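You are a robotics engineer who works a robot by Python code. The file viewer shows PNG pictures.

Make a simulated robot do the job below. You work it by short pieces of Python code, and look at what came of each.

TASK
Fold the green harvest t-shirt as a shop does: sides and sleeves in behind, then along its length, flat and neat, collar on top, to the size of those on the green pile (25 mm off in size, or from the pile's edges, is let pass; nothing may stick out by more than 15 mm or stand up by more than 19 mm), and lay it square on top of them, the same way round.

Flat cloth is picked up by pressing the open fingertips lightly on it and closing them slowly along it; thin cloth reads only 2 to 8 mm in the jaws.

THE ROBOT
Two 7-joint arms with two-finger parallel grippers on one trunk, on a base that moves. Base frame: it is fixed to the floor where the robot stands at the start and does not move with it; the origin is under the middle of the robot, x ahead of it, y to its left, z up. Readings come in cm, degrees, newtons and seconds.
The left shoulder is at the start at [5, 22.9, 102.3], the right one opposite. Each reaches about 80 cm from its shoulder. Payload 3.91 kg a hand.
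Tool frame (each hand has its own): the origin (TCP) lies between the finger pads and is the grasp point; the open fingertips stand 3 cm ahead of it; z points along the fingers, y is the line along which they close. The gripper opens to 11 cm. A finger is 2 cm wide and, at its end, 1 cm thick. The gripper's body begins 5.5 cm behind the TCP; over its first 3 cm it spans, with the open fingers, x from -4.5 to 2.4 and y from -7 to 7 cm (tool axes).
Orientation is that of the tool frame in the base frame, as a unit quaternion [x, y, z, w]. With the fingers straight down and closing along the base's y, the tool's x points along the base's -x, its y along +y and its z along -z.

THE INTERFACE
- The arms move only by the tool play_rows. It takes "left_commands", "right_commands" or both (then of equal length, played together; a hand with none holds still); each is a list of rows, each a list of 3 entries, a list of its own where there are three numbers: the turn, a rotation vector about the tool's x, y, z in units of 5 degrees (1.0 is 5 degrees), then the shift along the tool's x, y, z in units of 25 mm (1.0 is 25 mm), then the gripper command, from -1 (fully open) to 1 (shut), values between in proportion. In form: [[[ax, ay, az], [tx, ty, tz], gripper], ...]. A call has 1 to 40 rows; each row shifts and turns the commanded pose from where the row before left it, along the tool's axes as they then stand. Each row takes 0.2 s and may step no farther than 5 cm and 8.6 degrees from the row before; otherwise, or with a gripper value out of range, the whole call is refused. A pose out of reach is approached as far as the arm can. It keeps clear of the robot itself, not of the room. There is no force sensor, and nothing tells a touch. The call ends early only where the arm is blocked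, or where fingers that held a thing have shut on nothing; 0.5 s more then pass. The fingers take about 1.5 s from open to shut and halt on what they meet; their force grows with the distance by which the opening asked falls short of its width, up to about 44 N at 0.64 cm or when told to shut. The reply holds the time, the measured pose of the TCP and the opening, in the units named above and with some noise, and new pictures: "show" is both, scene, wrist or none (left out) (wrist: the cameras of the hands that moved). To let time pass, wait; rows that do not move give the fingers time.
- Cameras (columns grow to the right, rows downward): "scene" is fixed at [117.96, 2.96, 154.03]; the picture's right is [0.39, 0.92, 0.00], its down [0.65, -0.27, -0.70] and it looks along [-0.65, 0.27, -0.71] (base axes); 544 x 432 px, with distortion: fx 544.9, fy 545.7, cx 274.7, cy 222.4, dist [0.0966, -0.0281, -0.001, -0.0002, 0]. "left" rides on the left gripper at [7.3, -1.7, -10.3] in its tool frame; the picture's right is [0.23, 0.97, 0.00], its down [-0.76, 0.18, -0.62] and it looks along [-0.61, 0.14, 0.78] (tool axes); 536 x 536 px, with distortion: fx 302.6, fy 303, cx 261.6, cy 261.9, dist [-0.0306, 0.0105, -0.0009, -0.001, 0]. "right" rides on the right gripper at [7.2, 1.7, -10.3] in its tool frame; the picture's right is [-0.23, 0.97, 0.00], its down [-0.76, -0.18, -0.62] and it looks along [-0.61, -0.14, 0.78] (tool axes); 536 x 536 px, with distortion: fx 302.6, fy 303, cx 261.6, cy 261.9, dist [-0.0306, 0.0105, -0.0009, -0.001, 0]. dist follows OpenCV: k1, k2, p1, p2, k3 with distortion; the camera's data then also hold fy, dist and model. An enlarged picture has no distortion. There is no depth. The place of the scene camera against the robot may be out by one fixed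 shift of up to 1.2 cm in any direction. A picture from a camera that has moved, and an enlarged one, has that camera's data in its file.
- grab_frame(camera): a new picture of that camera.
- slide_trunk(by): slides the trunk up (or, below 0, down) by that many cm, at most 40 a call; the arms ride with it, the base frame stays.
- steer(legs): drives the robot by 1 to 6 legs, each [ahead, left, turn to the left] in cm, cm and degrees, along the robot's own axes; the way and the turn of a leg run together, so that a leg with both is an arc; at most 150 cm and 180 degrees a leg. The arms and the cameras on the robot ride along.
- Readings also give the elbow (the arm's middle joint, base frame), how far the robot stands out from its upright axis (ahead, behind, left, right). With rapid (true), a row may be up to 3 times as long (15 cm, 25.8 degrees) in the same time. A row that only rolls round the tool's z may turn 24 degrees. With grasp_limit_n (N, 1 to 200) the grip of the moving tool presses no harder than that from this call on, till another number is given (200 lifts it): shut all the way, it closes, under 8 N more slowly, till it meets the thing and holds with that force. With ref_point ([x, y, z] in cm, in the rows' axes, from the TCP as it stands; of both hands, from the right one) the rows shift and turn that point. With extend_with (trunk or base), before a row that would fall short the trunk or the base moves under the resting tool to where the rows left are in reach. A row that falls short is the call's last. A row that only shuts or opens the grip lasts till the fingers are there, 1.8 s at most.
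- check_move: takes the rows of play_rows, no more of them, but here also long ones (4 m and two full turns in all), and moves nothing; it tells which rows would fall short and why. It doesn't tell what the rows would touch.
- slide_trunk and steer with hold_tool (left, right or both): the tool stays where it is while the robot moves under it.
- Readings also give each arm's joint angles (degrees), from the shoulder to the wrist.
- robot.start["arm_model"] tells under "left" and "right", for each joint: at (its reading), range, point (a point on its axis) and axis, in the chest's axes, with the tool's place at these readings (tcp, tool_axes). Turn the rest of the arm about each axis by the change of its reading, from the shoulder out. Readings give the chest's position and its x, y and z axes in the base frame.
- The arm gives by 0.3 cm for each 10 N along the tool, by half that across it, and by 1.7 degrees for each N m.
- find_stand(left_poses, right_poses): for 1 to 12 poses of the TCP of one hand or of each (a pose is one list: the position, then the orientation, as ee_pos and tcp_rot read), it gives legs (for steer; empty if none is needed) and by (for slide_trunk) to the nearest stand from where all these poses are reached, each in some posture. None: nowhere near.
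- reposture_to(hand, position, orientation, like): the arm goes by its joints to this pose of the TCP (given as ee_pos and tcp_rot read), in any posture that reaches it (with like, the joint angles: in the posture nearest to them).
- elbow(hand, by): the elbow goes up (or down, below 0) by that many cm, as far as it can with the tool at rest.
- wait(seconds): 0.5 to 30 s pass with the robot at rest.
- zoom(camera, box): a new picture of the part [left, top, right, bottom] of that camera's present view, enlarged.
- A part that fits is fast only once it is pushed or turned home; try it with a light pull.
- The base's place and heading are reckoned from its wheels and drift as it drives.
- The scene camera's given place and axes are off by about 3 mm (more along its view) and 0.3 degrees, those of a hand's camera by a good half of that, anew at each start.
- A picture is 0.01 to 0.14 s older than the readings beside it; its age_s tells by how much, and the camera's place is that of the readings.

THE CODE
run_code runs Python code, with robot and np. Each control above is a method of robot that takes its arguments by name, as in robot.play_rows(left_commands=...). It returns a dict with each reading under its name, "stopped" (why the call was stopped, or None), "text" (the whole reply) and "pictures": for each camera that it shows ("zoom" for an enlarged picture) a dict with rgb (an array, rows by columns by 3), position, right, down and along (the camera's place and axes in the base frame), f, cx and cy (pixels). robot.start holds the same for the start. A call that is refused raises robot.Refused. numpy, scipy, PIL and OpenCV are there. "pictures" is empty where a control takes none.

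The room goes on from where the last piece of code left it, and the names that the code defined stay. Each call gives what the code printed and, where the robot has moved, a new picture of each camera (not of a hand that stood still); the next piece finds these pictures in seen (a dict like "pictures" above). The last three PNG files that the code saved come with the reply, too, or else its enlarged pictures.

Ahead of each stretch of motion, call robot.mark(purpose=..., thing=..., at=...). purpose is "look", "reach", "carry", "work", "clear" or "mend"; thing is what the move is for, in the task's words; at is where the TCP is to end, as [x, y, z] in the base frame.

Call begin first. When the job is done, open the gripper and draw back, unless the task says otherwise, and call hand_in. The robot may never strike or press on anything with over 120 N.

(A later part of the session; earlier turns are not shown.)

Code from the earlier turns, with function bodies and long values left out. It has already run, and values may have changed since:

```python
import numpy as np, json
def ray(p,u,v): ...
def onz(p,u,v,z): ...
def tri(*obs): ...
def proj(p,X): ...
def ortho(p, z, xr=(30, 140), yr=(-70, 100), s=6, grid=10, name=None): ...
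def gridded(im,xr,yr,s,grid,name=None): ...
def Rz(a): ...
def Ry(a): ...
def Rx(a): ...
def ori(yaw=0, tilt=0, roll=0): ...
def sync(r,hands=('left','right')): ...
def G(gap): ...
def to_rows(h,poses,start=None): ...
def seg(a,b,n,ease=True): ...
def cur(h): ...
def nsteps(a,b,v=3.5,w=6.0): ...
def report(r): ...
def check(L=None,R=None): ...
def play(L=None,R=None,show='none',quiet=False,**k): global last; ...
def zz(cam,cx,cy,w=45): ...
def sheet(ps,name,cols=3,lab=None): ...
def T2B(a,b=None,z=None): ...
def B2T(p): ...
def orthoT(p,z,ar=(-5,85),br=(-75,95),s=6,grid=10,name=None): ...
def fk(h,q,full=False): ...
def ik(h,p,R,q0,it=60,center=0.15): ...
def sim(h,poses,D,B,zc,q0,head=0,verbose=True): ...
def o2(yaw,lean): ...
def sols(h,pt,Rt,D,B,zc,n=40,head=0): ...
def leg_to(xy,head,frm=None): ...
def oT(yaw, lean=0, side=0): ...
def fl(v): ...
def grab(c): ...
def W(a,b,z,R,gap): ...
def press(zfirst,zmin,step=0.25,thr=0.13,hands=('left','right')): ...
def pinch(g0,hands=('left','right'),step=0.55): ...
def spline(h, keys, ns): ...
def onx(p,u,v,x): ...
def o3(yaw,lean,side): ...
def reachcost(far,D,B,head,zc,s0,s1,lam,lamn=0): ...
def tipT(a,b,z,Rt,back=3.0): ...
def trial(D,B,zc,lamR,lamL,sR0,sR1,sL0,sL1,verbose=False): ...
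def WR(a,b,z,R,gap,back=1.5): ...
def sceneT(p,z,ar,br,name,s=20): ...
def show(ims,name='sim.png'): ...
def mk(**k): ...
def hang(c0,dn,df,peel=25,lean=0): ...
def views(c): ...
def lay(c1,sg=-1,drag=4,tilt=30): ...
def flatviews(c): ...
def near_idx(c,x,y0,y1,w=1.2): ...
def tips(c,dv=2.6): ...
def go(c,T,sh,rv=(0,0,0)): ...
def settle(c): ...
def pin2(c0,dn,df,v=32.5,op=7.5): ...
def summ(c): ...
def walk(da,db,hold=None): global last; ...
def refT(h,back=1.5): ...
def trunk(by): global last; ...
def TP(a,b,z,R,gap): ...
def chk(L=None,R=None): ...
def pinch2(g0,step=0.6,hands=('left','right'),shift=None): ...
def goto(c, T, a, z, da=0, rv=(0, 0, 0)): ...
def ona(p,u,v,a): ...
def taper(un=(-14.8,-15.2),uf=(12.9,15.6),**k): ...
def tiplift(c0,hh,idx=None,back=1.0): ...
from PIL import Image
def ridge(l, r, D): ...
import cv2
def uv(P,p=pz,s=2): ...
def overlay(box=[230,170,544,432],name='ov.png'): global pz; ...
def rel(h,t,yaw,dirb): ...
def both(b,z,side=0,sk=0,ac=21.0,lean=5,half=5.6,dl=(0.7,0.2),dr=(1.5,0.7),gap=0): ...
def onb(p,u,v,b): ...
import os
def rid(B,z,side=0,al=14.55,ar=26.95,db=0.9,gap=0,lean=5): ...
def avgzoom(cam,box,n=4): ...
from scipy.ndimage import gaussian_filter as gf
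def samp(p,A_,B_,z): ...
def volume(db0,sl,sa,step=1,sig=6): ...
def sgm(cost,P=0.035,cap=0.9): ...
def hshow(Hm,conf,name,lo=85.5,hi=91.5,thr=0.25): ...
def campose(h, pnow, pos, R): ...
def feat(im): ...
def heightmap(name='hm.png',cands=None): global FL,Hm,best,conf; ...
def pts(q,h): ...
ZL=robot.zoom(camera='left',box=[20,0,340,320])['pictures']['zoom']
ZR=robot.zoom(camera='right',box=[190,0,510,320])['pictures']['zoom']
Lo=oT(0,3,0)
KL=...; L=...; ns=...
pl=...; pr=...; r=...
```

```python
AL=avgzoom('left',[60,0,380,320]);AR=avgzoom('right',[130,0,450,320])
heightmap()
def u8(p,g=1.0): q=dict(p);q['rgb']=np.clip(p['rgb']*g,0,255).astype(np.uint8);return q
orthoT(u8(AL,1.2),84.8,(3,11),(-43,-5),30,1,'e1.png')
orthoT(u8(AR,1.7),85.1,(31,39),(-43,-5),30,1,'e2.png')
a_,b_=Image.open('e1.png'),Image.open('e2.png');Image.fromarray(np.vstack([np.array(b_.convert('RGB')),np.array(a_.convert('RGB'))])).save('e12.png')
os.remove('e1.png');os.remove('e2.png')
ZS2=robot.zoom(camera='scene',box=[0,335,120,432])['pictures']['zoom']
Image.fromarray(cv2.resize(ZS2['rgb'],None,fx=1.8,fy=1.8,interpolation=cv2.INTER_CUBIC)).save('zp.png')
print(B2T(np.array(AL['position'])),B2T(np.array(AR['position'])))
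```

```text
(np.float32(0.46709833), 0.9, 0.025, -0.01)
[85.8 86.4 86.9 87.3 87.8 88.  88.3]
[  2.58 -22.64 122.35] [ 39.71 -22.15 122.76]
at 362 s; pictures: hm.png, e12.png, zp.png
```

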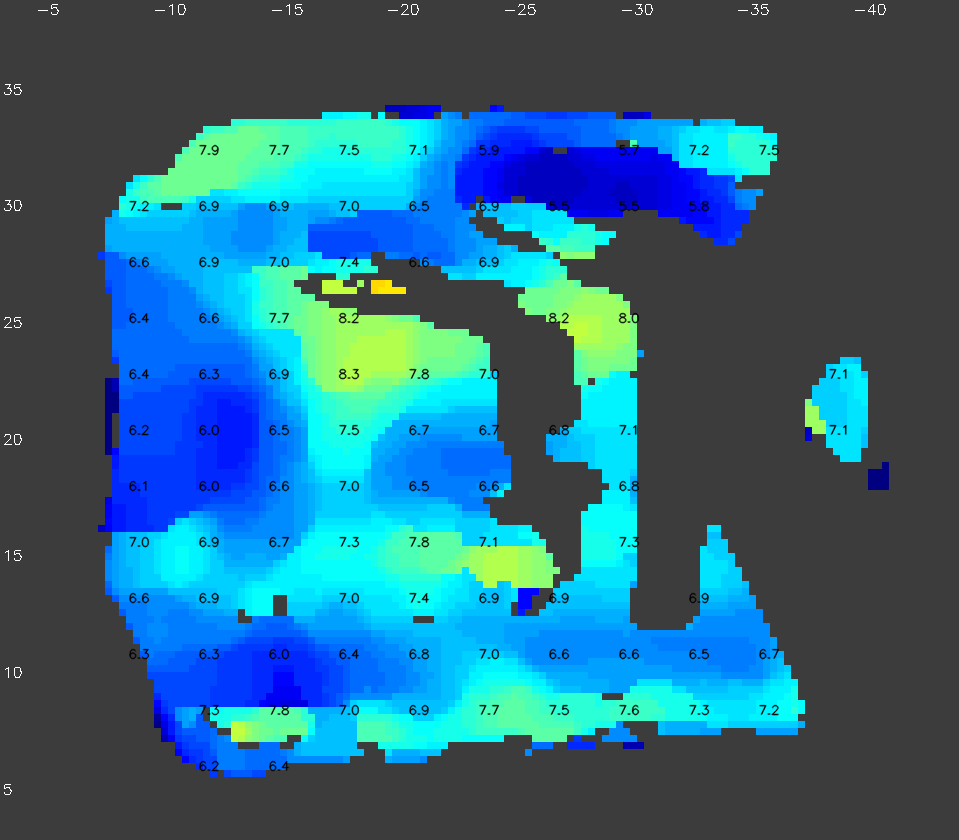

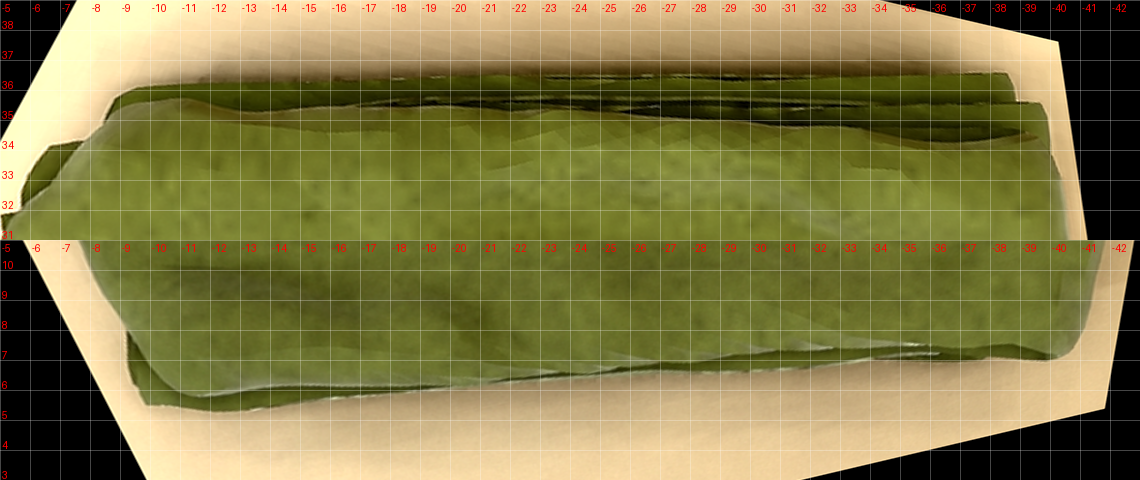

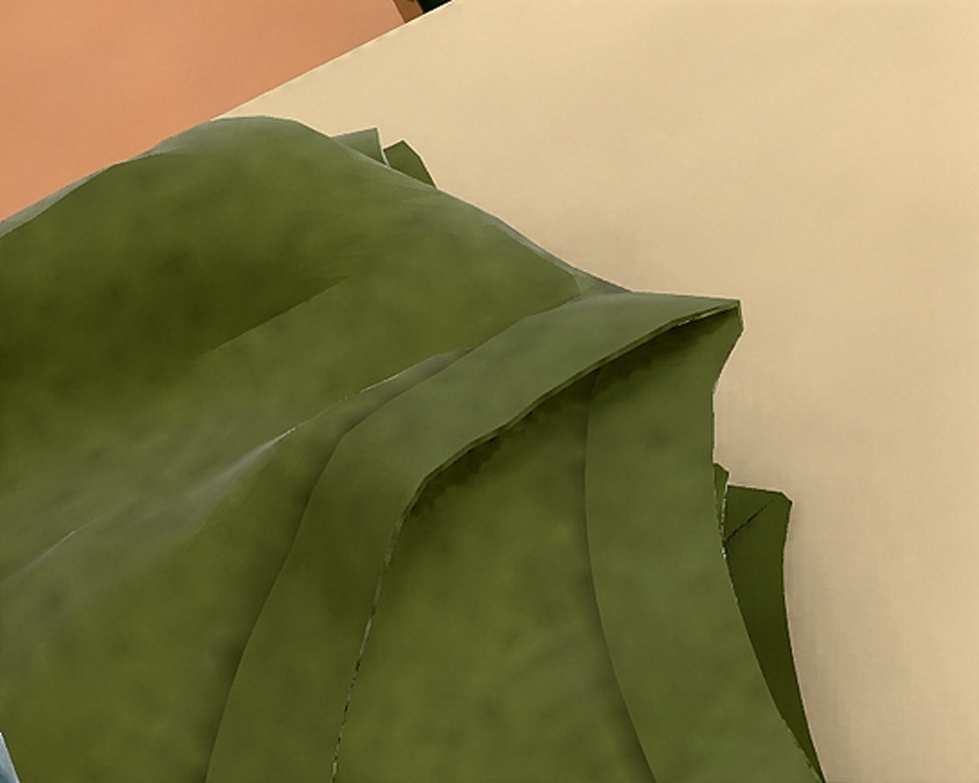

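```python
Lo=oT(0,3,0);g=2.6
KL=[TP(4,-14.5,96,Lo,4.5),TP(2.8,-13.1,85.5,Lo,g),TP(3.2,-13.1,83.1,Lo,g),TP(5.5,-13.2,83.3,Lo,g),TP(7.0,-13.3,84.3,Lo,g),TP(7.0,-13.3,84.3,Lo,g),TP(4.0,-13.3,84.6,Lo,g),TP(3.5,-14.5,93,Lo,5),TP(10,-21,109,oT(0,0,0),11)]
ns=[6,5,3,4,4,1,4,4,8]
L=spline('left',KL,ns)
if chk(L,None):
    robot.mark(purpose='work',thing='green harvest t-shirt: tuck in the near hem corner',at=fl(KL[4][0]))
    r=play(L[:23],None)
    if not r['stopped']:
        pl1=grab('left');zs1=robot.zoom(camera='scene',box=[0,325,120,422])['pictures']['zoom']
        robot.mark(purpose='clear',thing='green harvest t-shirt on the green pile',at=fl(KL[-1][0]))
        r=play(L[23:],None)
        Image.fromarray(np.hstack([pl1['rgb'][:435],zs1['rgb'][:435]])).save('push.png')
AL=avgzoom('left',[60,0,380,320]);AR=avgzoom('right',[130,0,450,320])
heightmap()
def edges():
    orthoT(u8(AL,1.2),84.8,(3,11),(-43,-5),30,1,'e1.png');orthoT(u8(AR,1.7),85.1,(31,39),(-43,-5),30,1,'e2.png')
    a_,b_=Image.open('e1.png'),Image.open('e2.png');Image.fromarray(np.vstack([np.array(b_.convert('RGB')),np.array(a_.convert('RGB'))])).save('e12.png');os.remove('e1.png');os.remove('e2.png')
edges()
```

```text
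every row is in reach
t 366.5 stopped None
left [67.93, -13.5, 87.48] err [0.01 0.04 0.18] 0.1 gap 2.55 q [69.7, 21.5, -114.7, 113.7, 54.9, -70.9, 101.8] elb [64.5, 14.2, 117.49]
right [94.5, -14.96, 112.41] err [ 0.02 -0.05  0.11] 0.3 gap 11.0 q [88.1, 9.5, -80.7, 65.0, 84.3, -97.4, -123.6] elb [81.79, -41.9, 127.8]
base [40.93, -25.4, 13.6] chest [40.75, -25.16, 128.51] out [64.0, 30.0, 39.0, 33.0]
t 370.2 stopped None
left [72.61, -20.44, 112.15] err [-0.03 -0.05  0.15] 0.4 gap 10.95 q [90.8, 10.7, -85.8, 111.6, 92.4, -94.0, 99.6] elb [69.19, 9.3, 129.1]
right [94.51, -14.96, 112.4] err [ 0.03 -0.05  0.1 ] 0.3 gap 11.0 q [88.1, 9.5, -80.7, 65.0, 84.3, -97.4, -123.6] elb [81.79, -41.9, 127.8]
base [40.93, -25.4, 13.6] chest [40.74, -25.16, 128.56] out [64.0, 30.0, 32.0, 33.0]
(np.float32(0.47088435), 0.9, 0.025, -0.01)
[85.9 86.5 86.9 87.3 87.8 88.1 88.3]
at 370 s; pictures: scene, push.png, hm.png, e12.png
```

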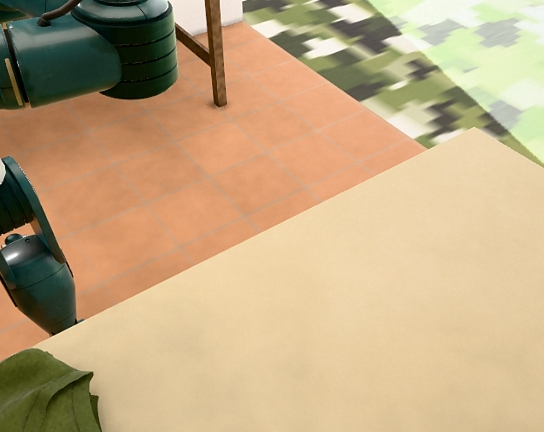

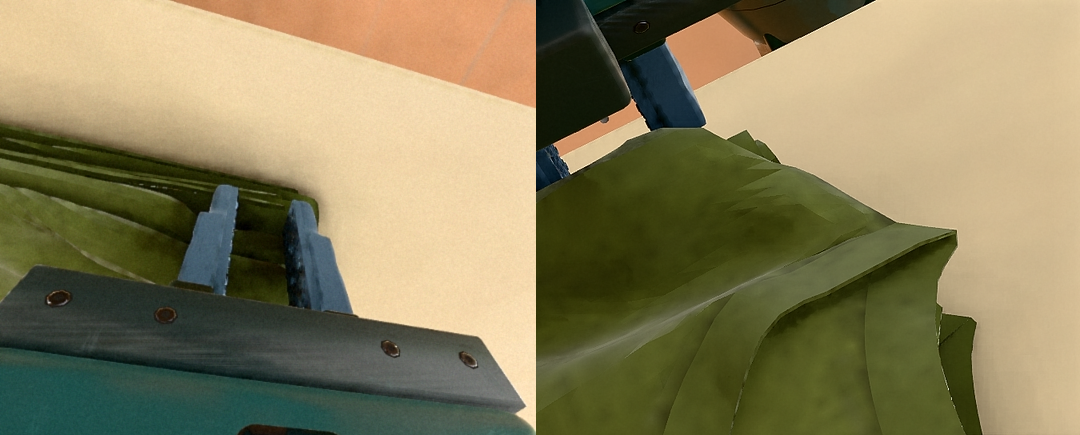

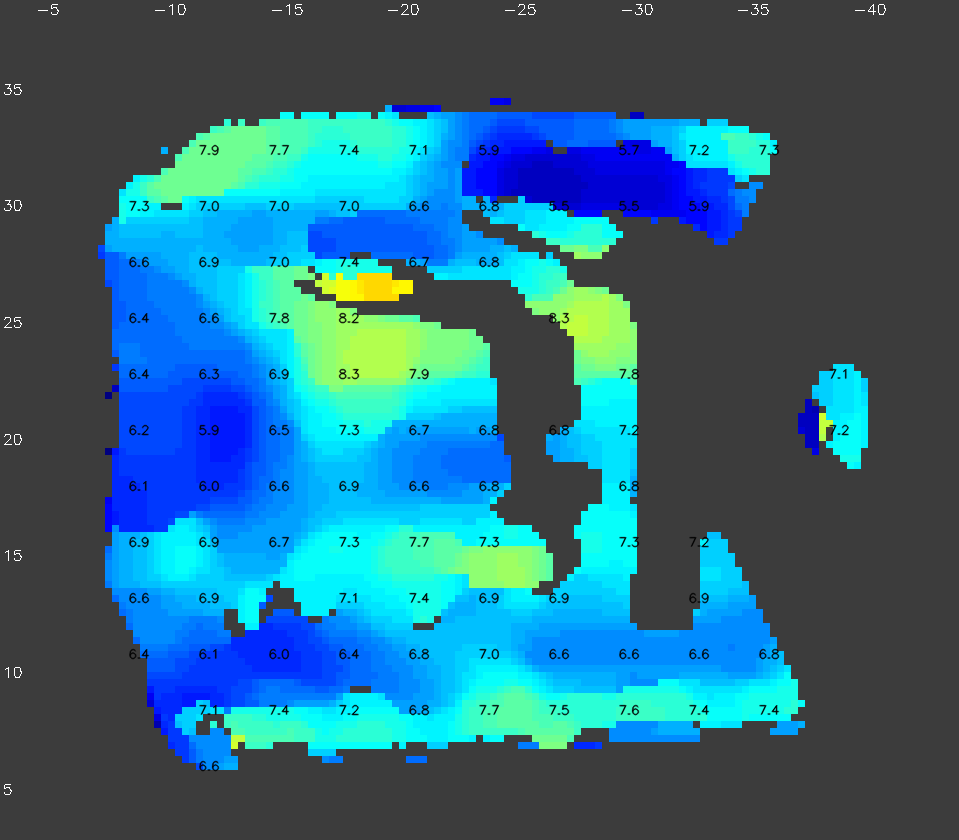

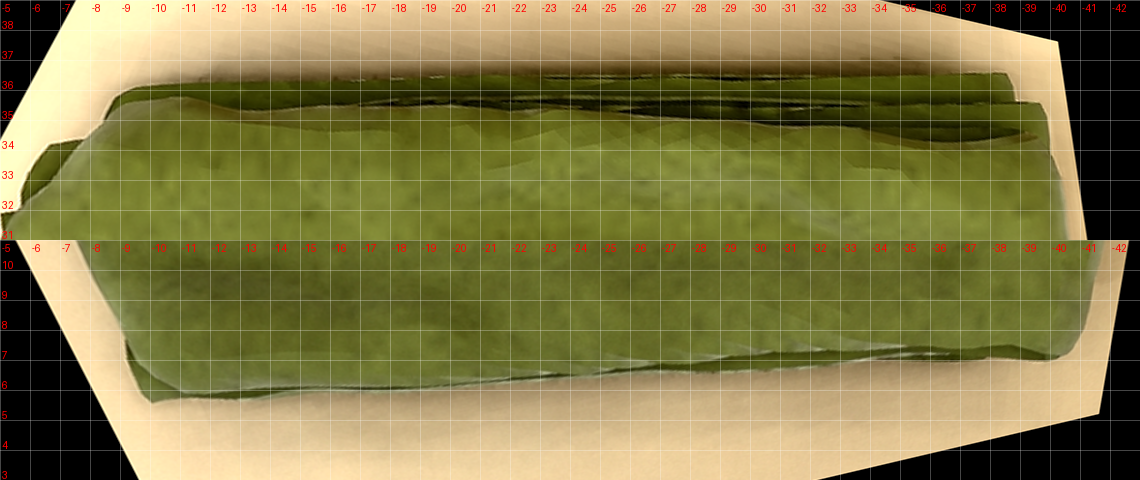

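```python
def box_of(p,a,b,z,h=38):
    u,v=proj(p,T2B(a,b,z))[0];return [int(u-h),int(v-h),int(u+h),int(v+h)]
pl=grab('left');pr=grab('right')
BL=avgzoom('left',box_of(pl,26,-19,88),4);BR=avgzoom('right',box_of(pr,26.5,-18,88.3),4)
a2=np.arange(32,20,-0.03);b2=np.arange(-12,-26,-0.03);A2,B2=np.meshgrid(a2,b2,indexing='ij')
rows=[]
for z in (88.2,88.9):
    ims=[]
    for p,off in((BL,(0,0,0)),(BR,(0.5,1.15,0.3))):
        im=samp(p,A2+off[0],B2+off[1],z+off[2])[...,1];g=np.log(im+5);hp=gf(g,2)-gf(g,30)
        v=np.repeat(np.clip(128+hp*1200,0,255).astype(np.uint8)[...,None],3,2).copy()
        for a in range(22,32,2): cv2.putText(v,str(a),(2,int((32-a)/0.03)),0,0.45,(255,0,0),1);cv2.line(v,(22,int((32-a)/0.03)),(40,int((32-a)/0.03)),(255,0,0),1)
        ims.append(v)
    rows.append(np.hstack(ims))
Image.fromarray(np.vstack(rows)).save('chk.png')
Image.fromarray(np.hstack([u8(BL,1.4)['rgb'],u8(BR,2.0)['rgb']])).save('chk2.png')
```

```text
at 370 s; pictures: chk.png, chk2.png
```

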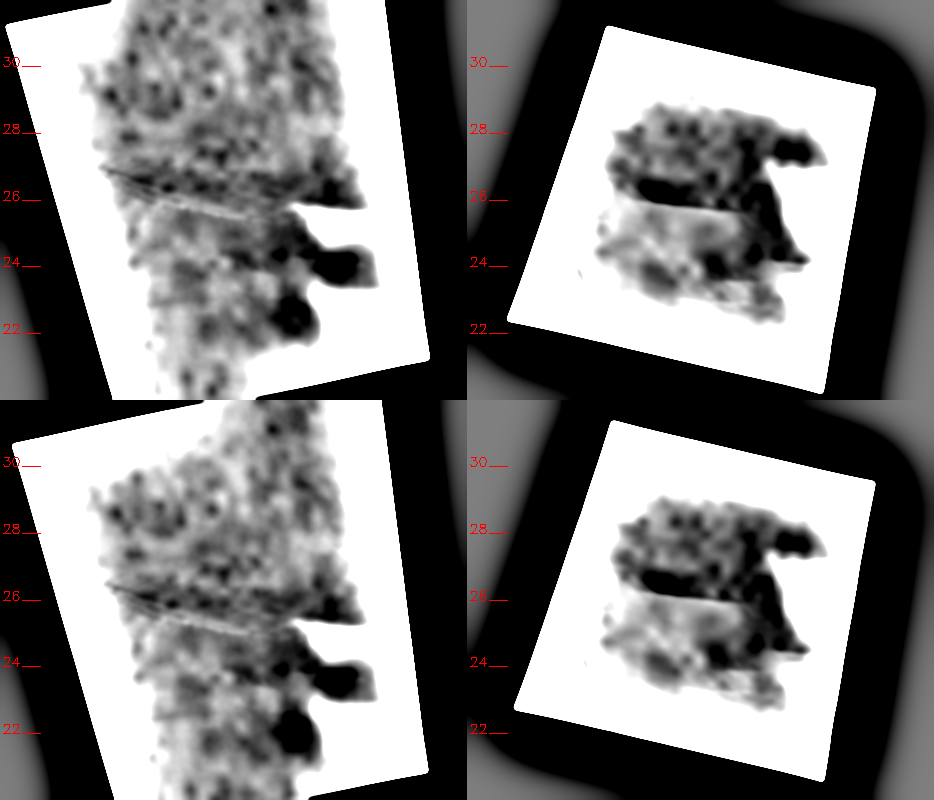

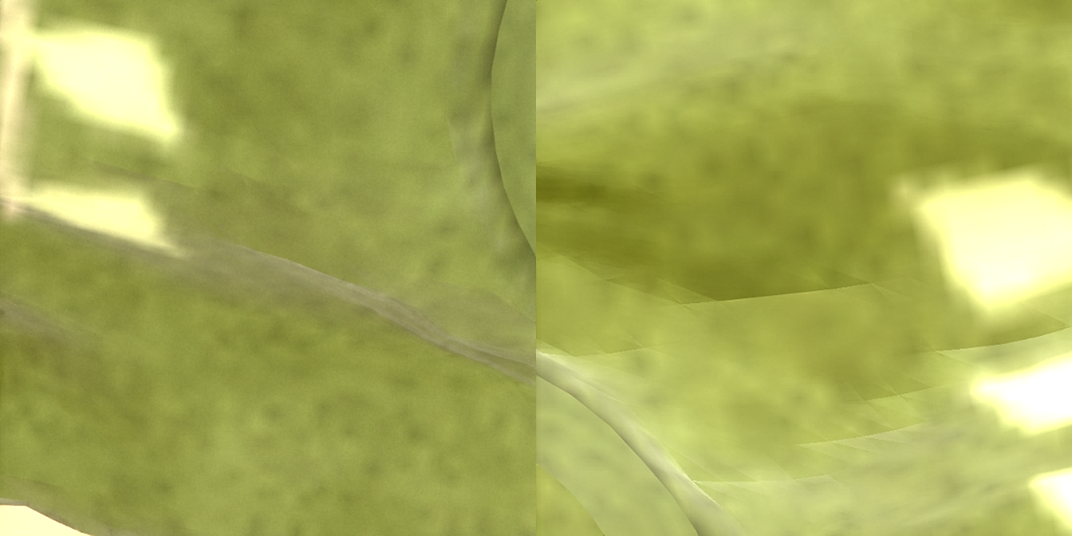

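```python
last=robot.wait(seconds=0.5);sync(last)
Lo=oT(0,0,0);Ro=oT(180,0,0)
KL=[TP(10.8,-24.6,95,Lo,6),TP(10.8,-25.2,87.5,Lo,4.6),TP(10.7,-25.2,85.2,Lo,4.6),TP(9.8,-25.2,85.2,Lo,4.6),TP(9.8,-25.2,85.2,Lo,4.6),TP(9.7,-25.2,92,Lo,4.6),TP(10,-24,109,oT(0,0,0),11)]
KR=[TP(30.2,-22.6,95.3,Ro,7),TP(29.9,-22.9,87.8,Ro,6),TP(30.0,-22.9,85.1,Ro,6),TP(31.0,-23.0,85.1,Ro,6),TP(31.0,-23.0,85.1,Ro,6),TP(31.1,-23.0,92.3,Ro,6),TP(32.5,-23.3,109.3,oT(180,0,0),11)]
ns=[6,4,3,4,1,4,8]
L=spline('left',KL,ns);R=spline('right',KR,ns)
if chk(L,R):
    robot.mark(purpose='work',thing='green harvest t-shirt: smooth the chest',at=fl(KR[3][0]))
    r=play(L[:18],R[:18])
    if not r['stopped']:
        robot.mark(purpose='clear',thing='green harvest t-shirt on the green pile',at=fl(KR[-1][0]))
        r=play(L[18:],R[18:])
    AL=avgzoom('left',[80,0,400,320]);AR=avgzoom('right',[110,0,430,320])
    heightmap();edges()
    Image.fromarray(np.hstack([u8(AL,1.1)['rgb'],u8(AR,1.4)['rgb']])).save('both.png')
```

```text
every row is in reach
t 374.6 stopped None
left [73.33, -24.59, 88.25] err [-0.01 -0.06  0.05] 0.3 gap 4.6 q [68.4, 0.7, -108.1, 91.2, 67.0, -73.2, 95.6] elb [68.29, 3.61, 116.61]
right [93.53, -17.77, 88.22] err [-0.06  0.1   0.12] 0.3 gap 5.93 q [66.0, 9.8, -89.9, 57.3, 72.1, -74.1, -128.6] elb [79.21, -42.71, 115.97]
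base [40.93, -25.4, 13.6] chest [40.71, -25.17, 128.56] out [63.0, 30.0, 30.0, 32.0]
t 377.6 stopped None
left [73.29, -23.23, 112.03] err [0.01 0.09 0.03] 0.4 gap 10.97 q [90.5, 5.6, -85.9, 107.0, 91.6, -93.6, 99.7] elb [70.0, 6.69, 128.9]
right [95.13, -17.89, 112.32] err [ 0.01 -0.05  0.02] 0.4 gap 11.0 q [87.9, 14.9, -81.1, 69.6, 85.2, -96.8, -124.5] elb [82.09, -44.89, 127.8]
base [40.93, -25.4, 13.6] chest [40.75, -25.17, 128.56] out [64.0, 30.0, 30.0, 36.0]
(np.float32(0.4942713), 0.9, 0.025, -0.01)
[85.7 86.2 86.7 87.1 87.5 87.6 88. ]
at 378 s; pictures: scene, right, left, hm.png, e12.png, both.png
```

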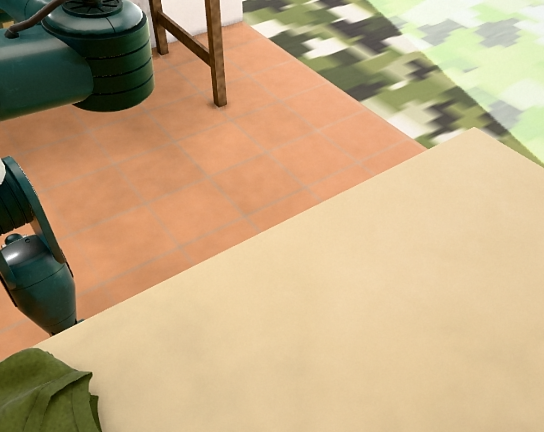

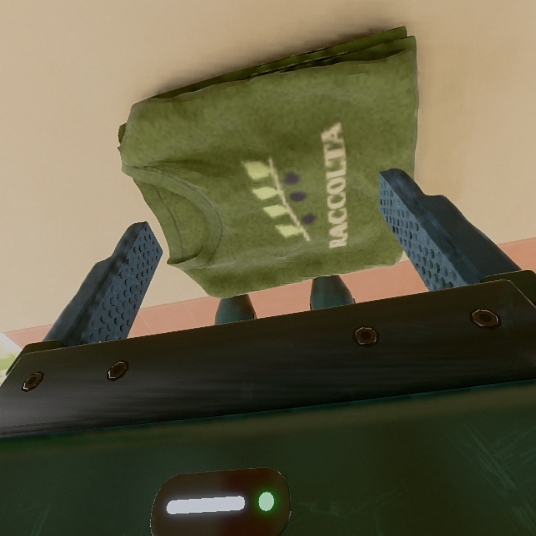

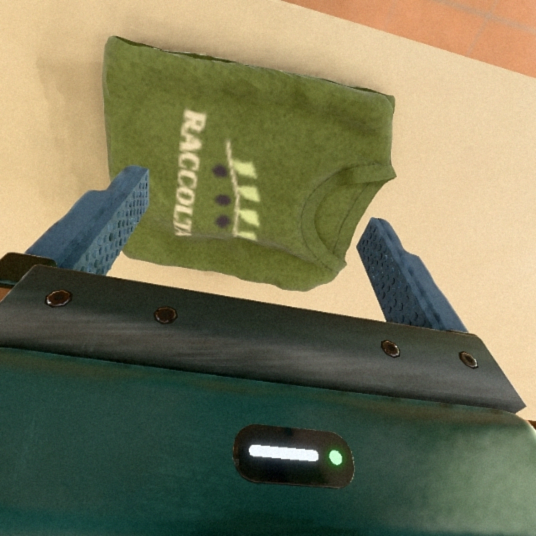

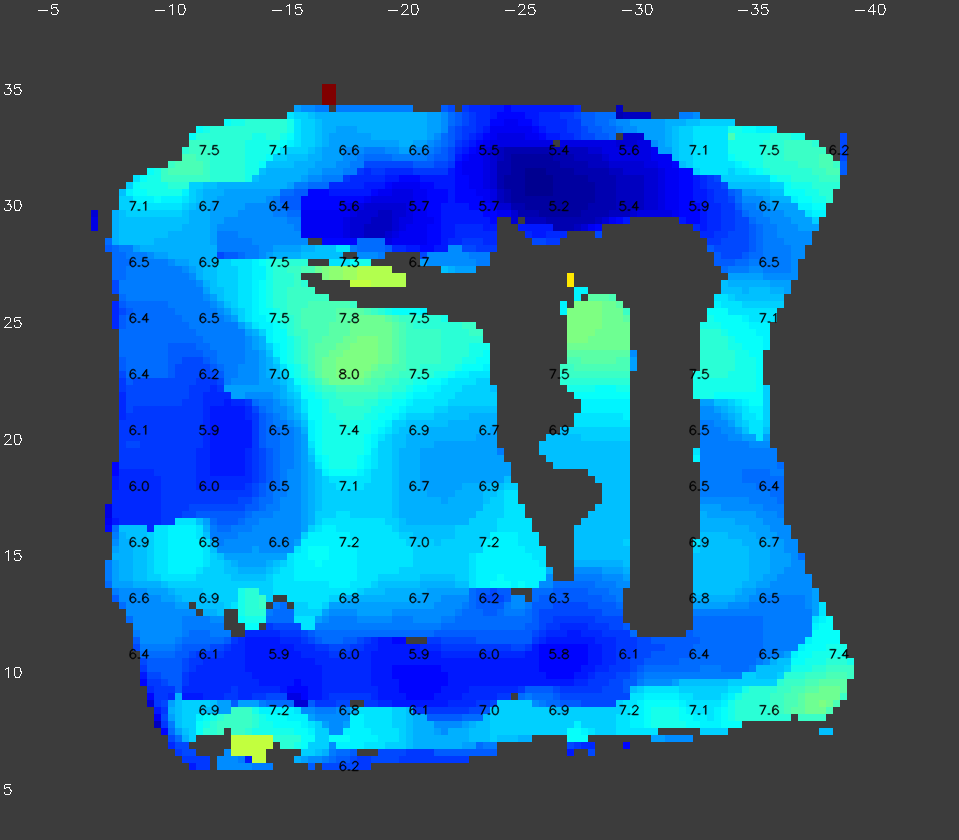

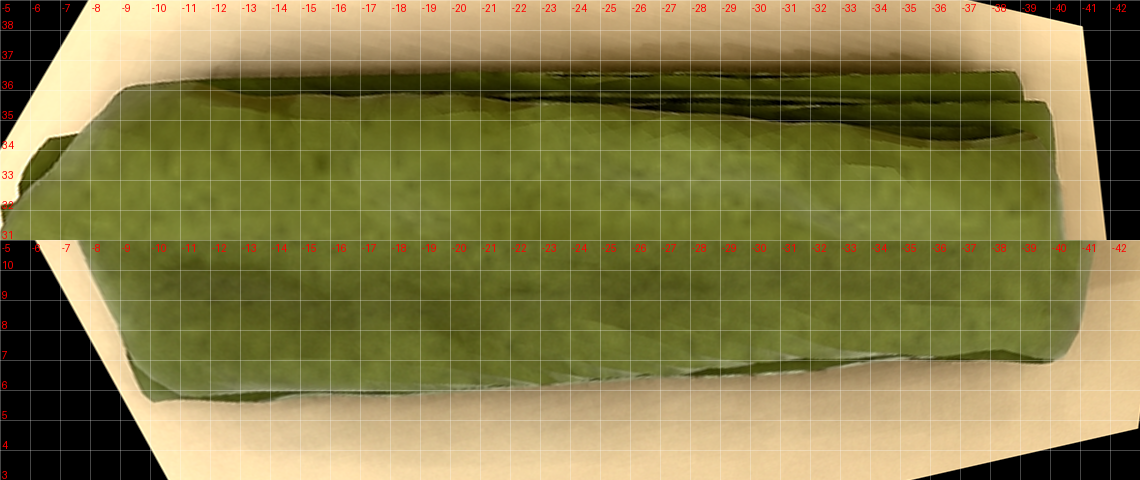

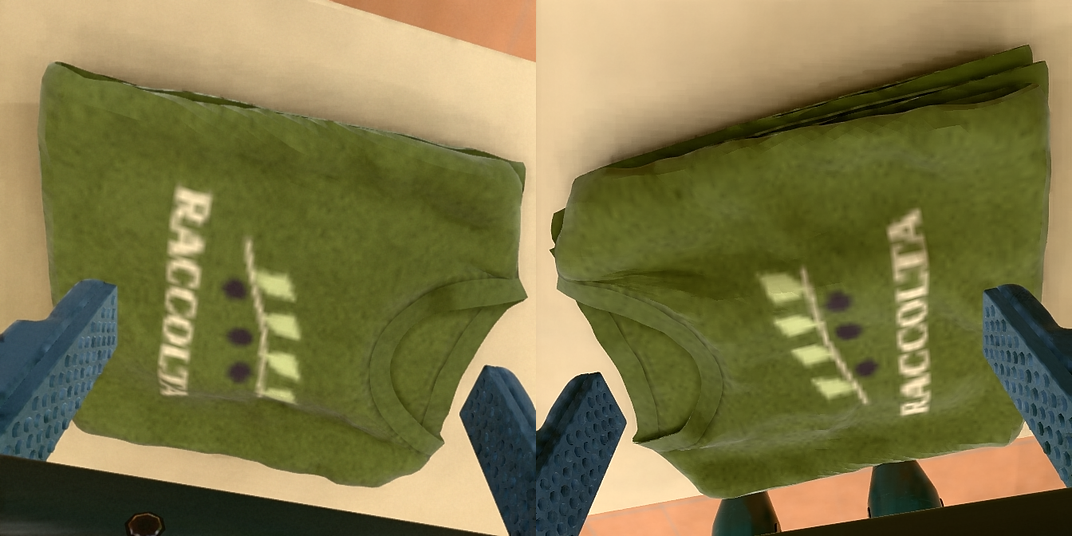

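```python
done=False
for ln,sd in ((8,4),(12,4),(10,8),(14,8),(12,12)):
    Ro=oT(180,ln,sd);g=4.5
    KR=[TP(36.8,-15,96,Ro,6),TP(38.0,-13.3,86.8,Ro,g),TP(37.8,-13.3,84.8,Ro,g),TP(35.2,-13.4,84.8,Ro,g),TP(35.2,-13.4,84.8,Ro,g),TP(37.4,-13.4,85.2,Ro,g),TP(37.4,-14.5,93.3,Ro,5.5),TP(32.5,-23.3,109.3,oT(180,0,0),11)]
    ns=[7,5,3,6,1,3,4,8]
    R=spline('right',KR,ns)
    if chk(None,R):
        print(ln,sd)
        robot.mark(purpose='work',thing='green harvest t-shirt: square its far shoulder corner',at=fl(KR[3][0]))
        r=play(None,R[:22])
        if not r['stopped']:
            robot.mark(purpose='clear',thing='green harvest t-shirt on the green pile',at=fl(KR[-1][0]))
            r=play(None,R[22:])
        AL=avgzoom('left',[80,0,400,320]);AR=avgzoom('right',[110,0,430,320])
        heightmap();edges()
        Image.fromarray(np.hstack([u8(AL,1.1)['rgb'],u8(AR,1.4)['rgb']])).save('both.png')
        break
```

```text
right hand would fall short: row 10, 11, 12, 13, 14 (row 10: the arm would meet the other arm; short by 2.1 cm and 0.0 degrees; another posture of the arm reaches the last pose; with extend_with the robot looks for a place from which the rows are in reach)
right hand would fall short: row 11, 12, 13, 14, 15 (row 11: the arm would meet the other arm; short by 1.8 cm and 0.0 degrees; another posture of the arm reaches the last pose; with extend_with the robot looks for a place from which the rows are in reach)
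right hand would fall short: row 11, 12, 13, 14 (row 11: the arm would meet the other arm; short by 1.2 cm and 0.0 degrees; another posture of the arm reaches the last pose; with extend_with the robot looks for a place from which the rows are in reach)
right hand would fall short: row 13, 14 (row 13: the arm would meet the other arm; short by 0.9 cm and 0.0 degrees; another posture of the arm reaches the last pose; with extend_with the robot looks for a place from which the rows are in reach)
right hand would fall short: row 14 (row 14: the arm would meet the other arm; short by 0.6 cm and 0.0 degrees; another posture of the arm reaches the last pose; with extend_with the robot looks for a place from which the rows are in reach)
at 378 s; pictures: scene
```

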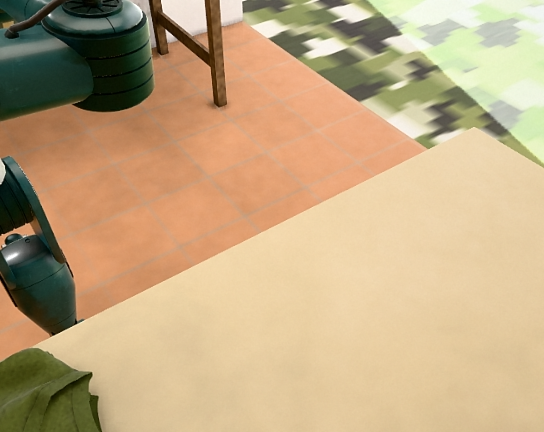

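```python
for ln,sd in ((8,4),(12,4),(10,8),(14,8),(12,12)):
    Ro=oT(180,ln,sd);g=4.5
    KR=[TP(36.8,-15,96,Ro,6),TP(38.0,-13.3,86.8,Ro,g),TP(37.8,-13.3,84.8,Ro,g),TP(35.2,-13.4,84.8,Ro,g),TP(35.2,-13.4,84.8,Ro,g),TP(37.4,-13.4,85.2,Ro,g),TP(37.4,-14,93.3,Ro,5.5),TP(32.5,-15.3,109.3,oT(180,0,0),11)]
    ns=[7,5,3,6,1,3,4,8]
    R=spline('right',KR,ns);L=seg(cur('left'),TP(9.5,-15.5,109,oT(0,0,0),11),7);L+=[L[-1]]*(len(R)-7)
    if chk(L,R):
        print(ln,sd)
        robot.mark(purpose='work',thing='green harvest t-shirt: square its far shoulder corner',at=fl(KR[3][0]))
        r=play(L[:22],R[:22])
        if not r['stopped']:
            robot.mark(purpose='clear',thing='green harvest t-shirt on the green pile',at=fl(KR[-1][0]))
            r=play(None,R[22:])
        AL=avgzoom('left',[20,0,340,320]);AR=avgzoom('right',[170,0,490,320])
        heightmap();edges()
        Image.fromarray(np.hstack([u8(AL,1.1)['rgb'],u8(AR,1.4)['rgb']])).save('both.png')
        break
```

```text
right hand would fall short: row 12, 13 (row 12: the arm is stretched; short by 0.5 cm and 0.0 degrees; another posture of the arm reaches the last pose; with extend_with the robot looks for a place from which the rows are in reach)
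every row is in reach
12 4
t 382.2 stopped None
left [70.98, -15.08, 111.99] err [-0.    0.04 -0.01] 0.4 gap 10.97 q [89.5, 21.7, -84.6, 120.8, 92.2, -94.4, 97.4] elb [66.51, 14.71, 128.5]
right [95.07, -7.87, 87.84] err [-0.01  0.06  0.11] 0.2 gap 4.52 q [65.4, -5.9, -90.6, 40.4, 64.5, -62.3, -126.0] elb [76.8, -34.51, 115.8]
base [40.93, -25.4, 13.6] chest [40.74, -25.16, 128.56] out [64.0, 30.0, 38.0, 30.0]
t 385.7 stopped None
left [70.98, -15.09, 111.99] err [-0.    0.03 -0.01] 0.4 gap 10.97 q [89.5, 21.7, -84.6, 120.8, 92.2, -94.4, 97.4] elb [66.51, 14.71, 128.5]
right [93.38, -10.05, 112.37] err [-0.03 -0.02  0.07] 0.3 gap 11.0 q [88.3, 0.5, -80.5, 56.2, 83.3, -96.8, -123.2] elb [80.8, -37.2, 127.99]
base [40.92, -25.4, 13.6] chest [40.74, -25.17, 128.56] out [64.0, 30.0, 38.0, 30.0]
(np.float32(0.46834308), 0.75, 0.018000000000000002, -0.01)
[85.8 86.2 86.8 87.2 87.6 87.8 88.3]
at 386 s; pictures: scene, right, left, hm.png, e12.png, both.png
```

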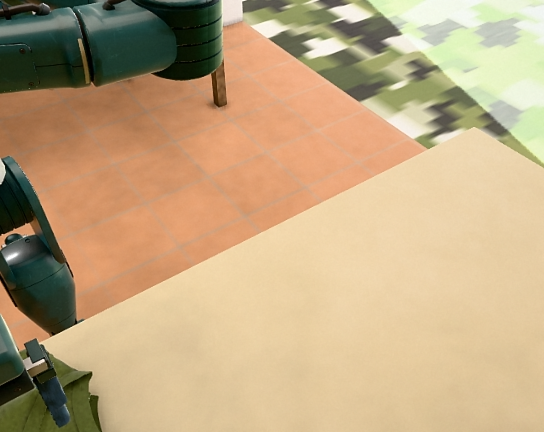

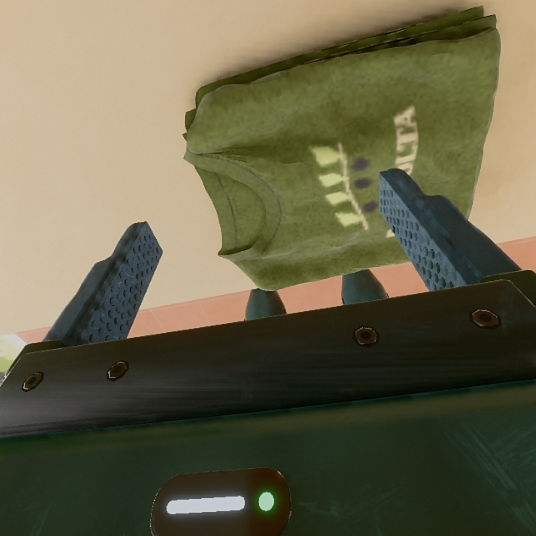

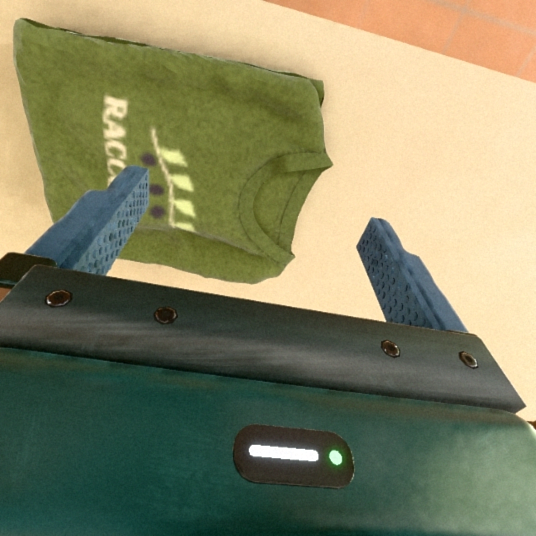

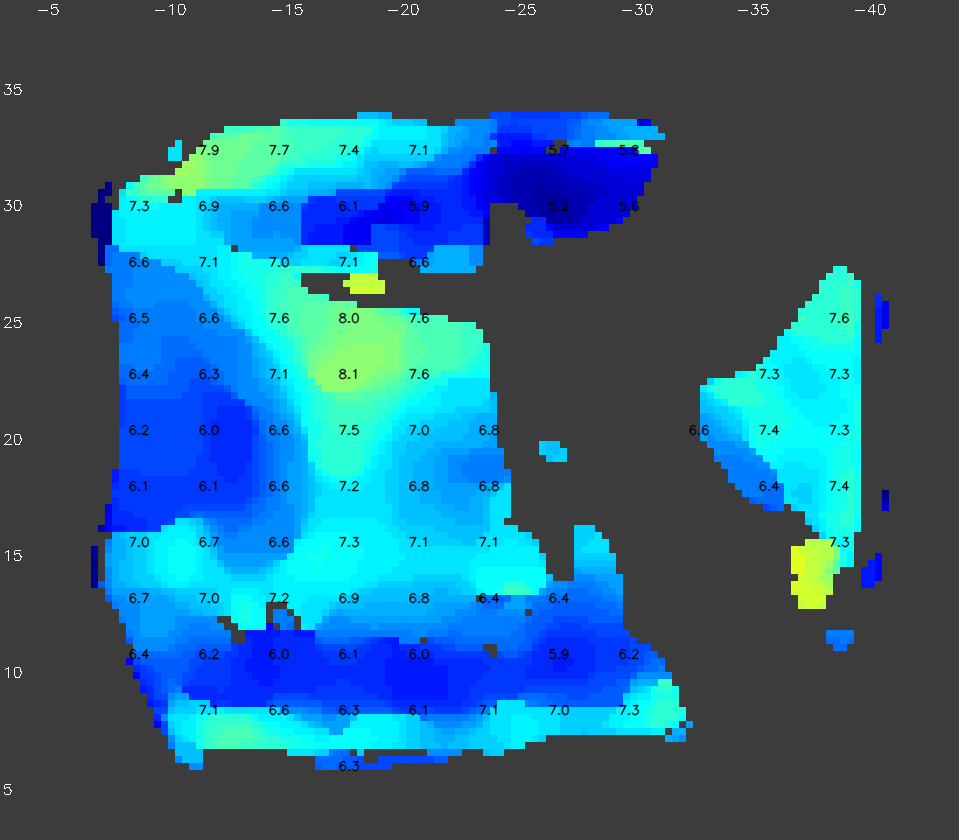

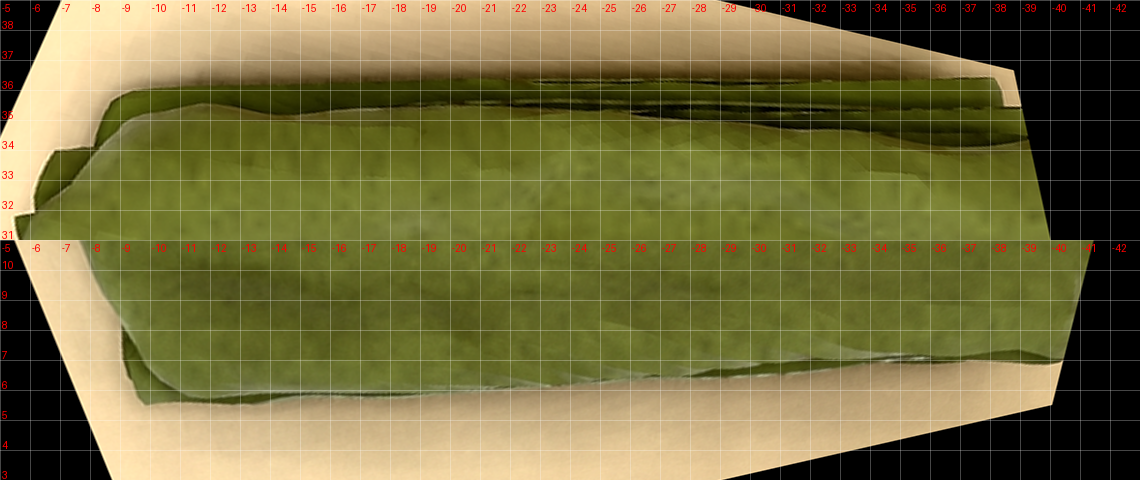

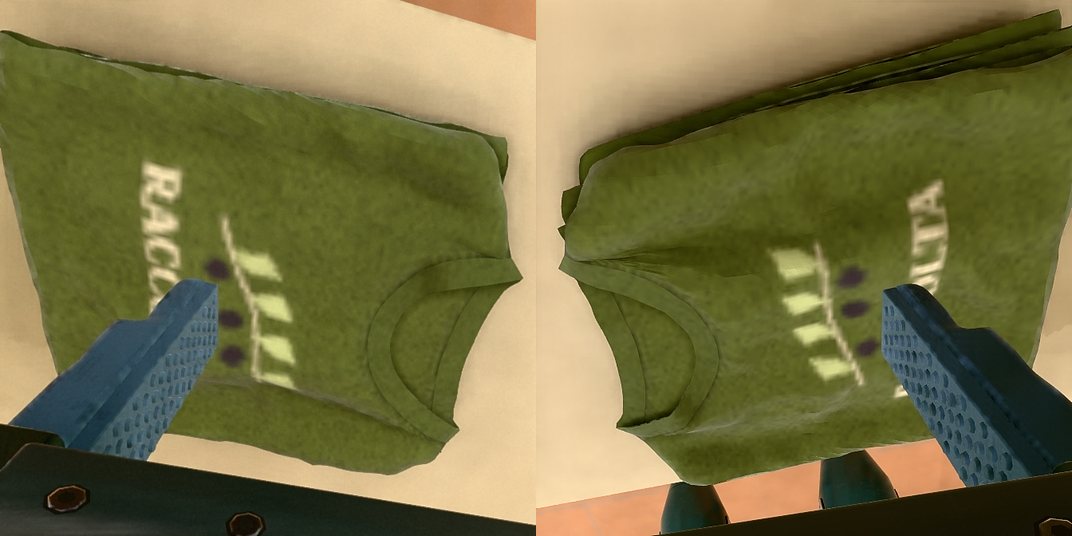

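```python
last=robot.wait(seconds=0.5);sync(last)
for ln,sd in ((0,0),(4,4),(4,8),(0,12)):
    Lo=oT(0,3,0);Ro=oT(180,ln,sd);g=2.0
    KL=[TP(10.6,-14.6,95,Lo,5),TP(10.8,-14.4,87.3,Lo,g),TP(10.8,-14.3,85.2,Lo,g),TP(10.85,-13.1,85.2,Lo,g),TP(10.85,-13.1,85.2,Lo,g),TP(10.85,-13.1,92,Lo,g),TP(9.8,-17,109,oT(0,0,0),11)]
    KR=[TP(31,-14.2,95.3,Ro,5),TP(30.2,-13.7,88,Ro,g),TP(30.2,-13.6,85.6,Ro,g),TP(30.15,-12.3,85.6,Ro,g),TP(30.15,-12.3,85.6,Ro,g),TP(30.15,-12.4,92.3,Ro,g),TP(32.5,-16.4,109.3,oT(180,0,0),11)]
    ns=[6,4,3,4,1,4,8]
    L=spline('left',KL,ns);R=spline('right',KR,ns)
    if chk(L,R):
        print(ln,sd)
        robot.mark(purpose='work',thing='green harvest t-shirt: smooth the shoulders over the hem',at=fl(KR[3][0]))
        r=play(L[:18],R[:18])
        if not r['stopped']:
            robot.mark(purpose='clear',thing='green harvest t-shirt on the green pile',at=fl(KR[-1][0]))
            r=play(L[18:],R[18:])
        AL=avgzoom('left',[30,0,350,320]);AR=avgzoom('right',[160,0,480,320])
        heightmap();edges()
        Image.fromarray(np.hstack([u8(AL,1.1)['rgb'],u8(AR,1.4)['rgb']])).save('both.png')
        break
```

```text
every row is in reach
0 0
t 389.9 stopped None
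left [71.68, -12.46, 88.23] err [0.04 0.06 0.03] 0.3 gap 2.05 q [67.7, 23.3, -107.6, 108.4, 58.0, -73.3, 92.2] elb [63.7, 14.91, 116.9]
right [90.31, -7.52, 88.64] err [-0.17  0.07  0.04] 0.3 gap 1.95 q [66.0, -10.0, -89.7, 38.0, 71.5, -74.5, -128.4] elb [76.08, -32.49, 116.29]
base [40.93, -25.4, 13.6] chest [40.72, -25.17, 128.56] out [62.0, 30.0, 40.0, 30.0]
t 392.7 stopped None
left [71.53, -16.51, 112.1] err [-0.07  0.01  0.1 ] 0.2 gap 10.97 q [90.5, 18.6, -85.5, 118.2, 92.4, -93.8, 98.2] elb [67.39, 13.21, 128.98]
right [93.54, -11.1, 112.36] err [-0.11  0.    0.06] 0.6 gap 10.97 q [88.1, 2.7, -80.4, 58.7, 83.5, -96.8, -123.7] elb [81.1, -38.31, 127.92]
base [40.92, -25.4, 13.6] chest [40.72, -25.18, 128.56] out [64.0, 30.0, 36.0, 30.0]
(np.float32(0.5055659), 0.75, 0.025, -0.01)
[85.7  86.2  86.6  87.1  87.4  87.6  88.04]
at 393 s; pictures: scene, right, left, hm.png, e12.png, both.png
```

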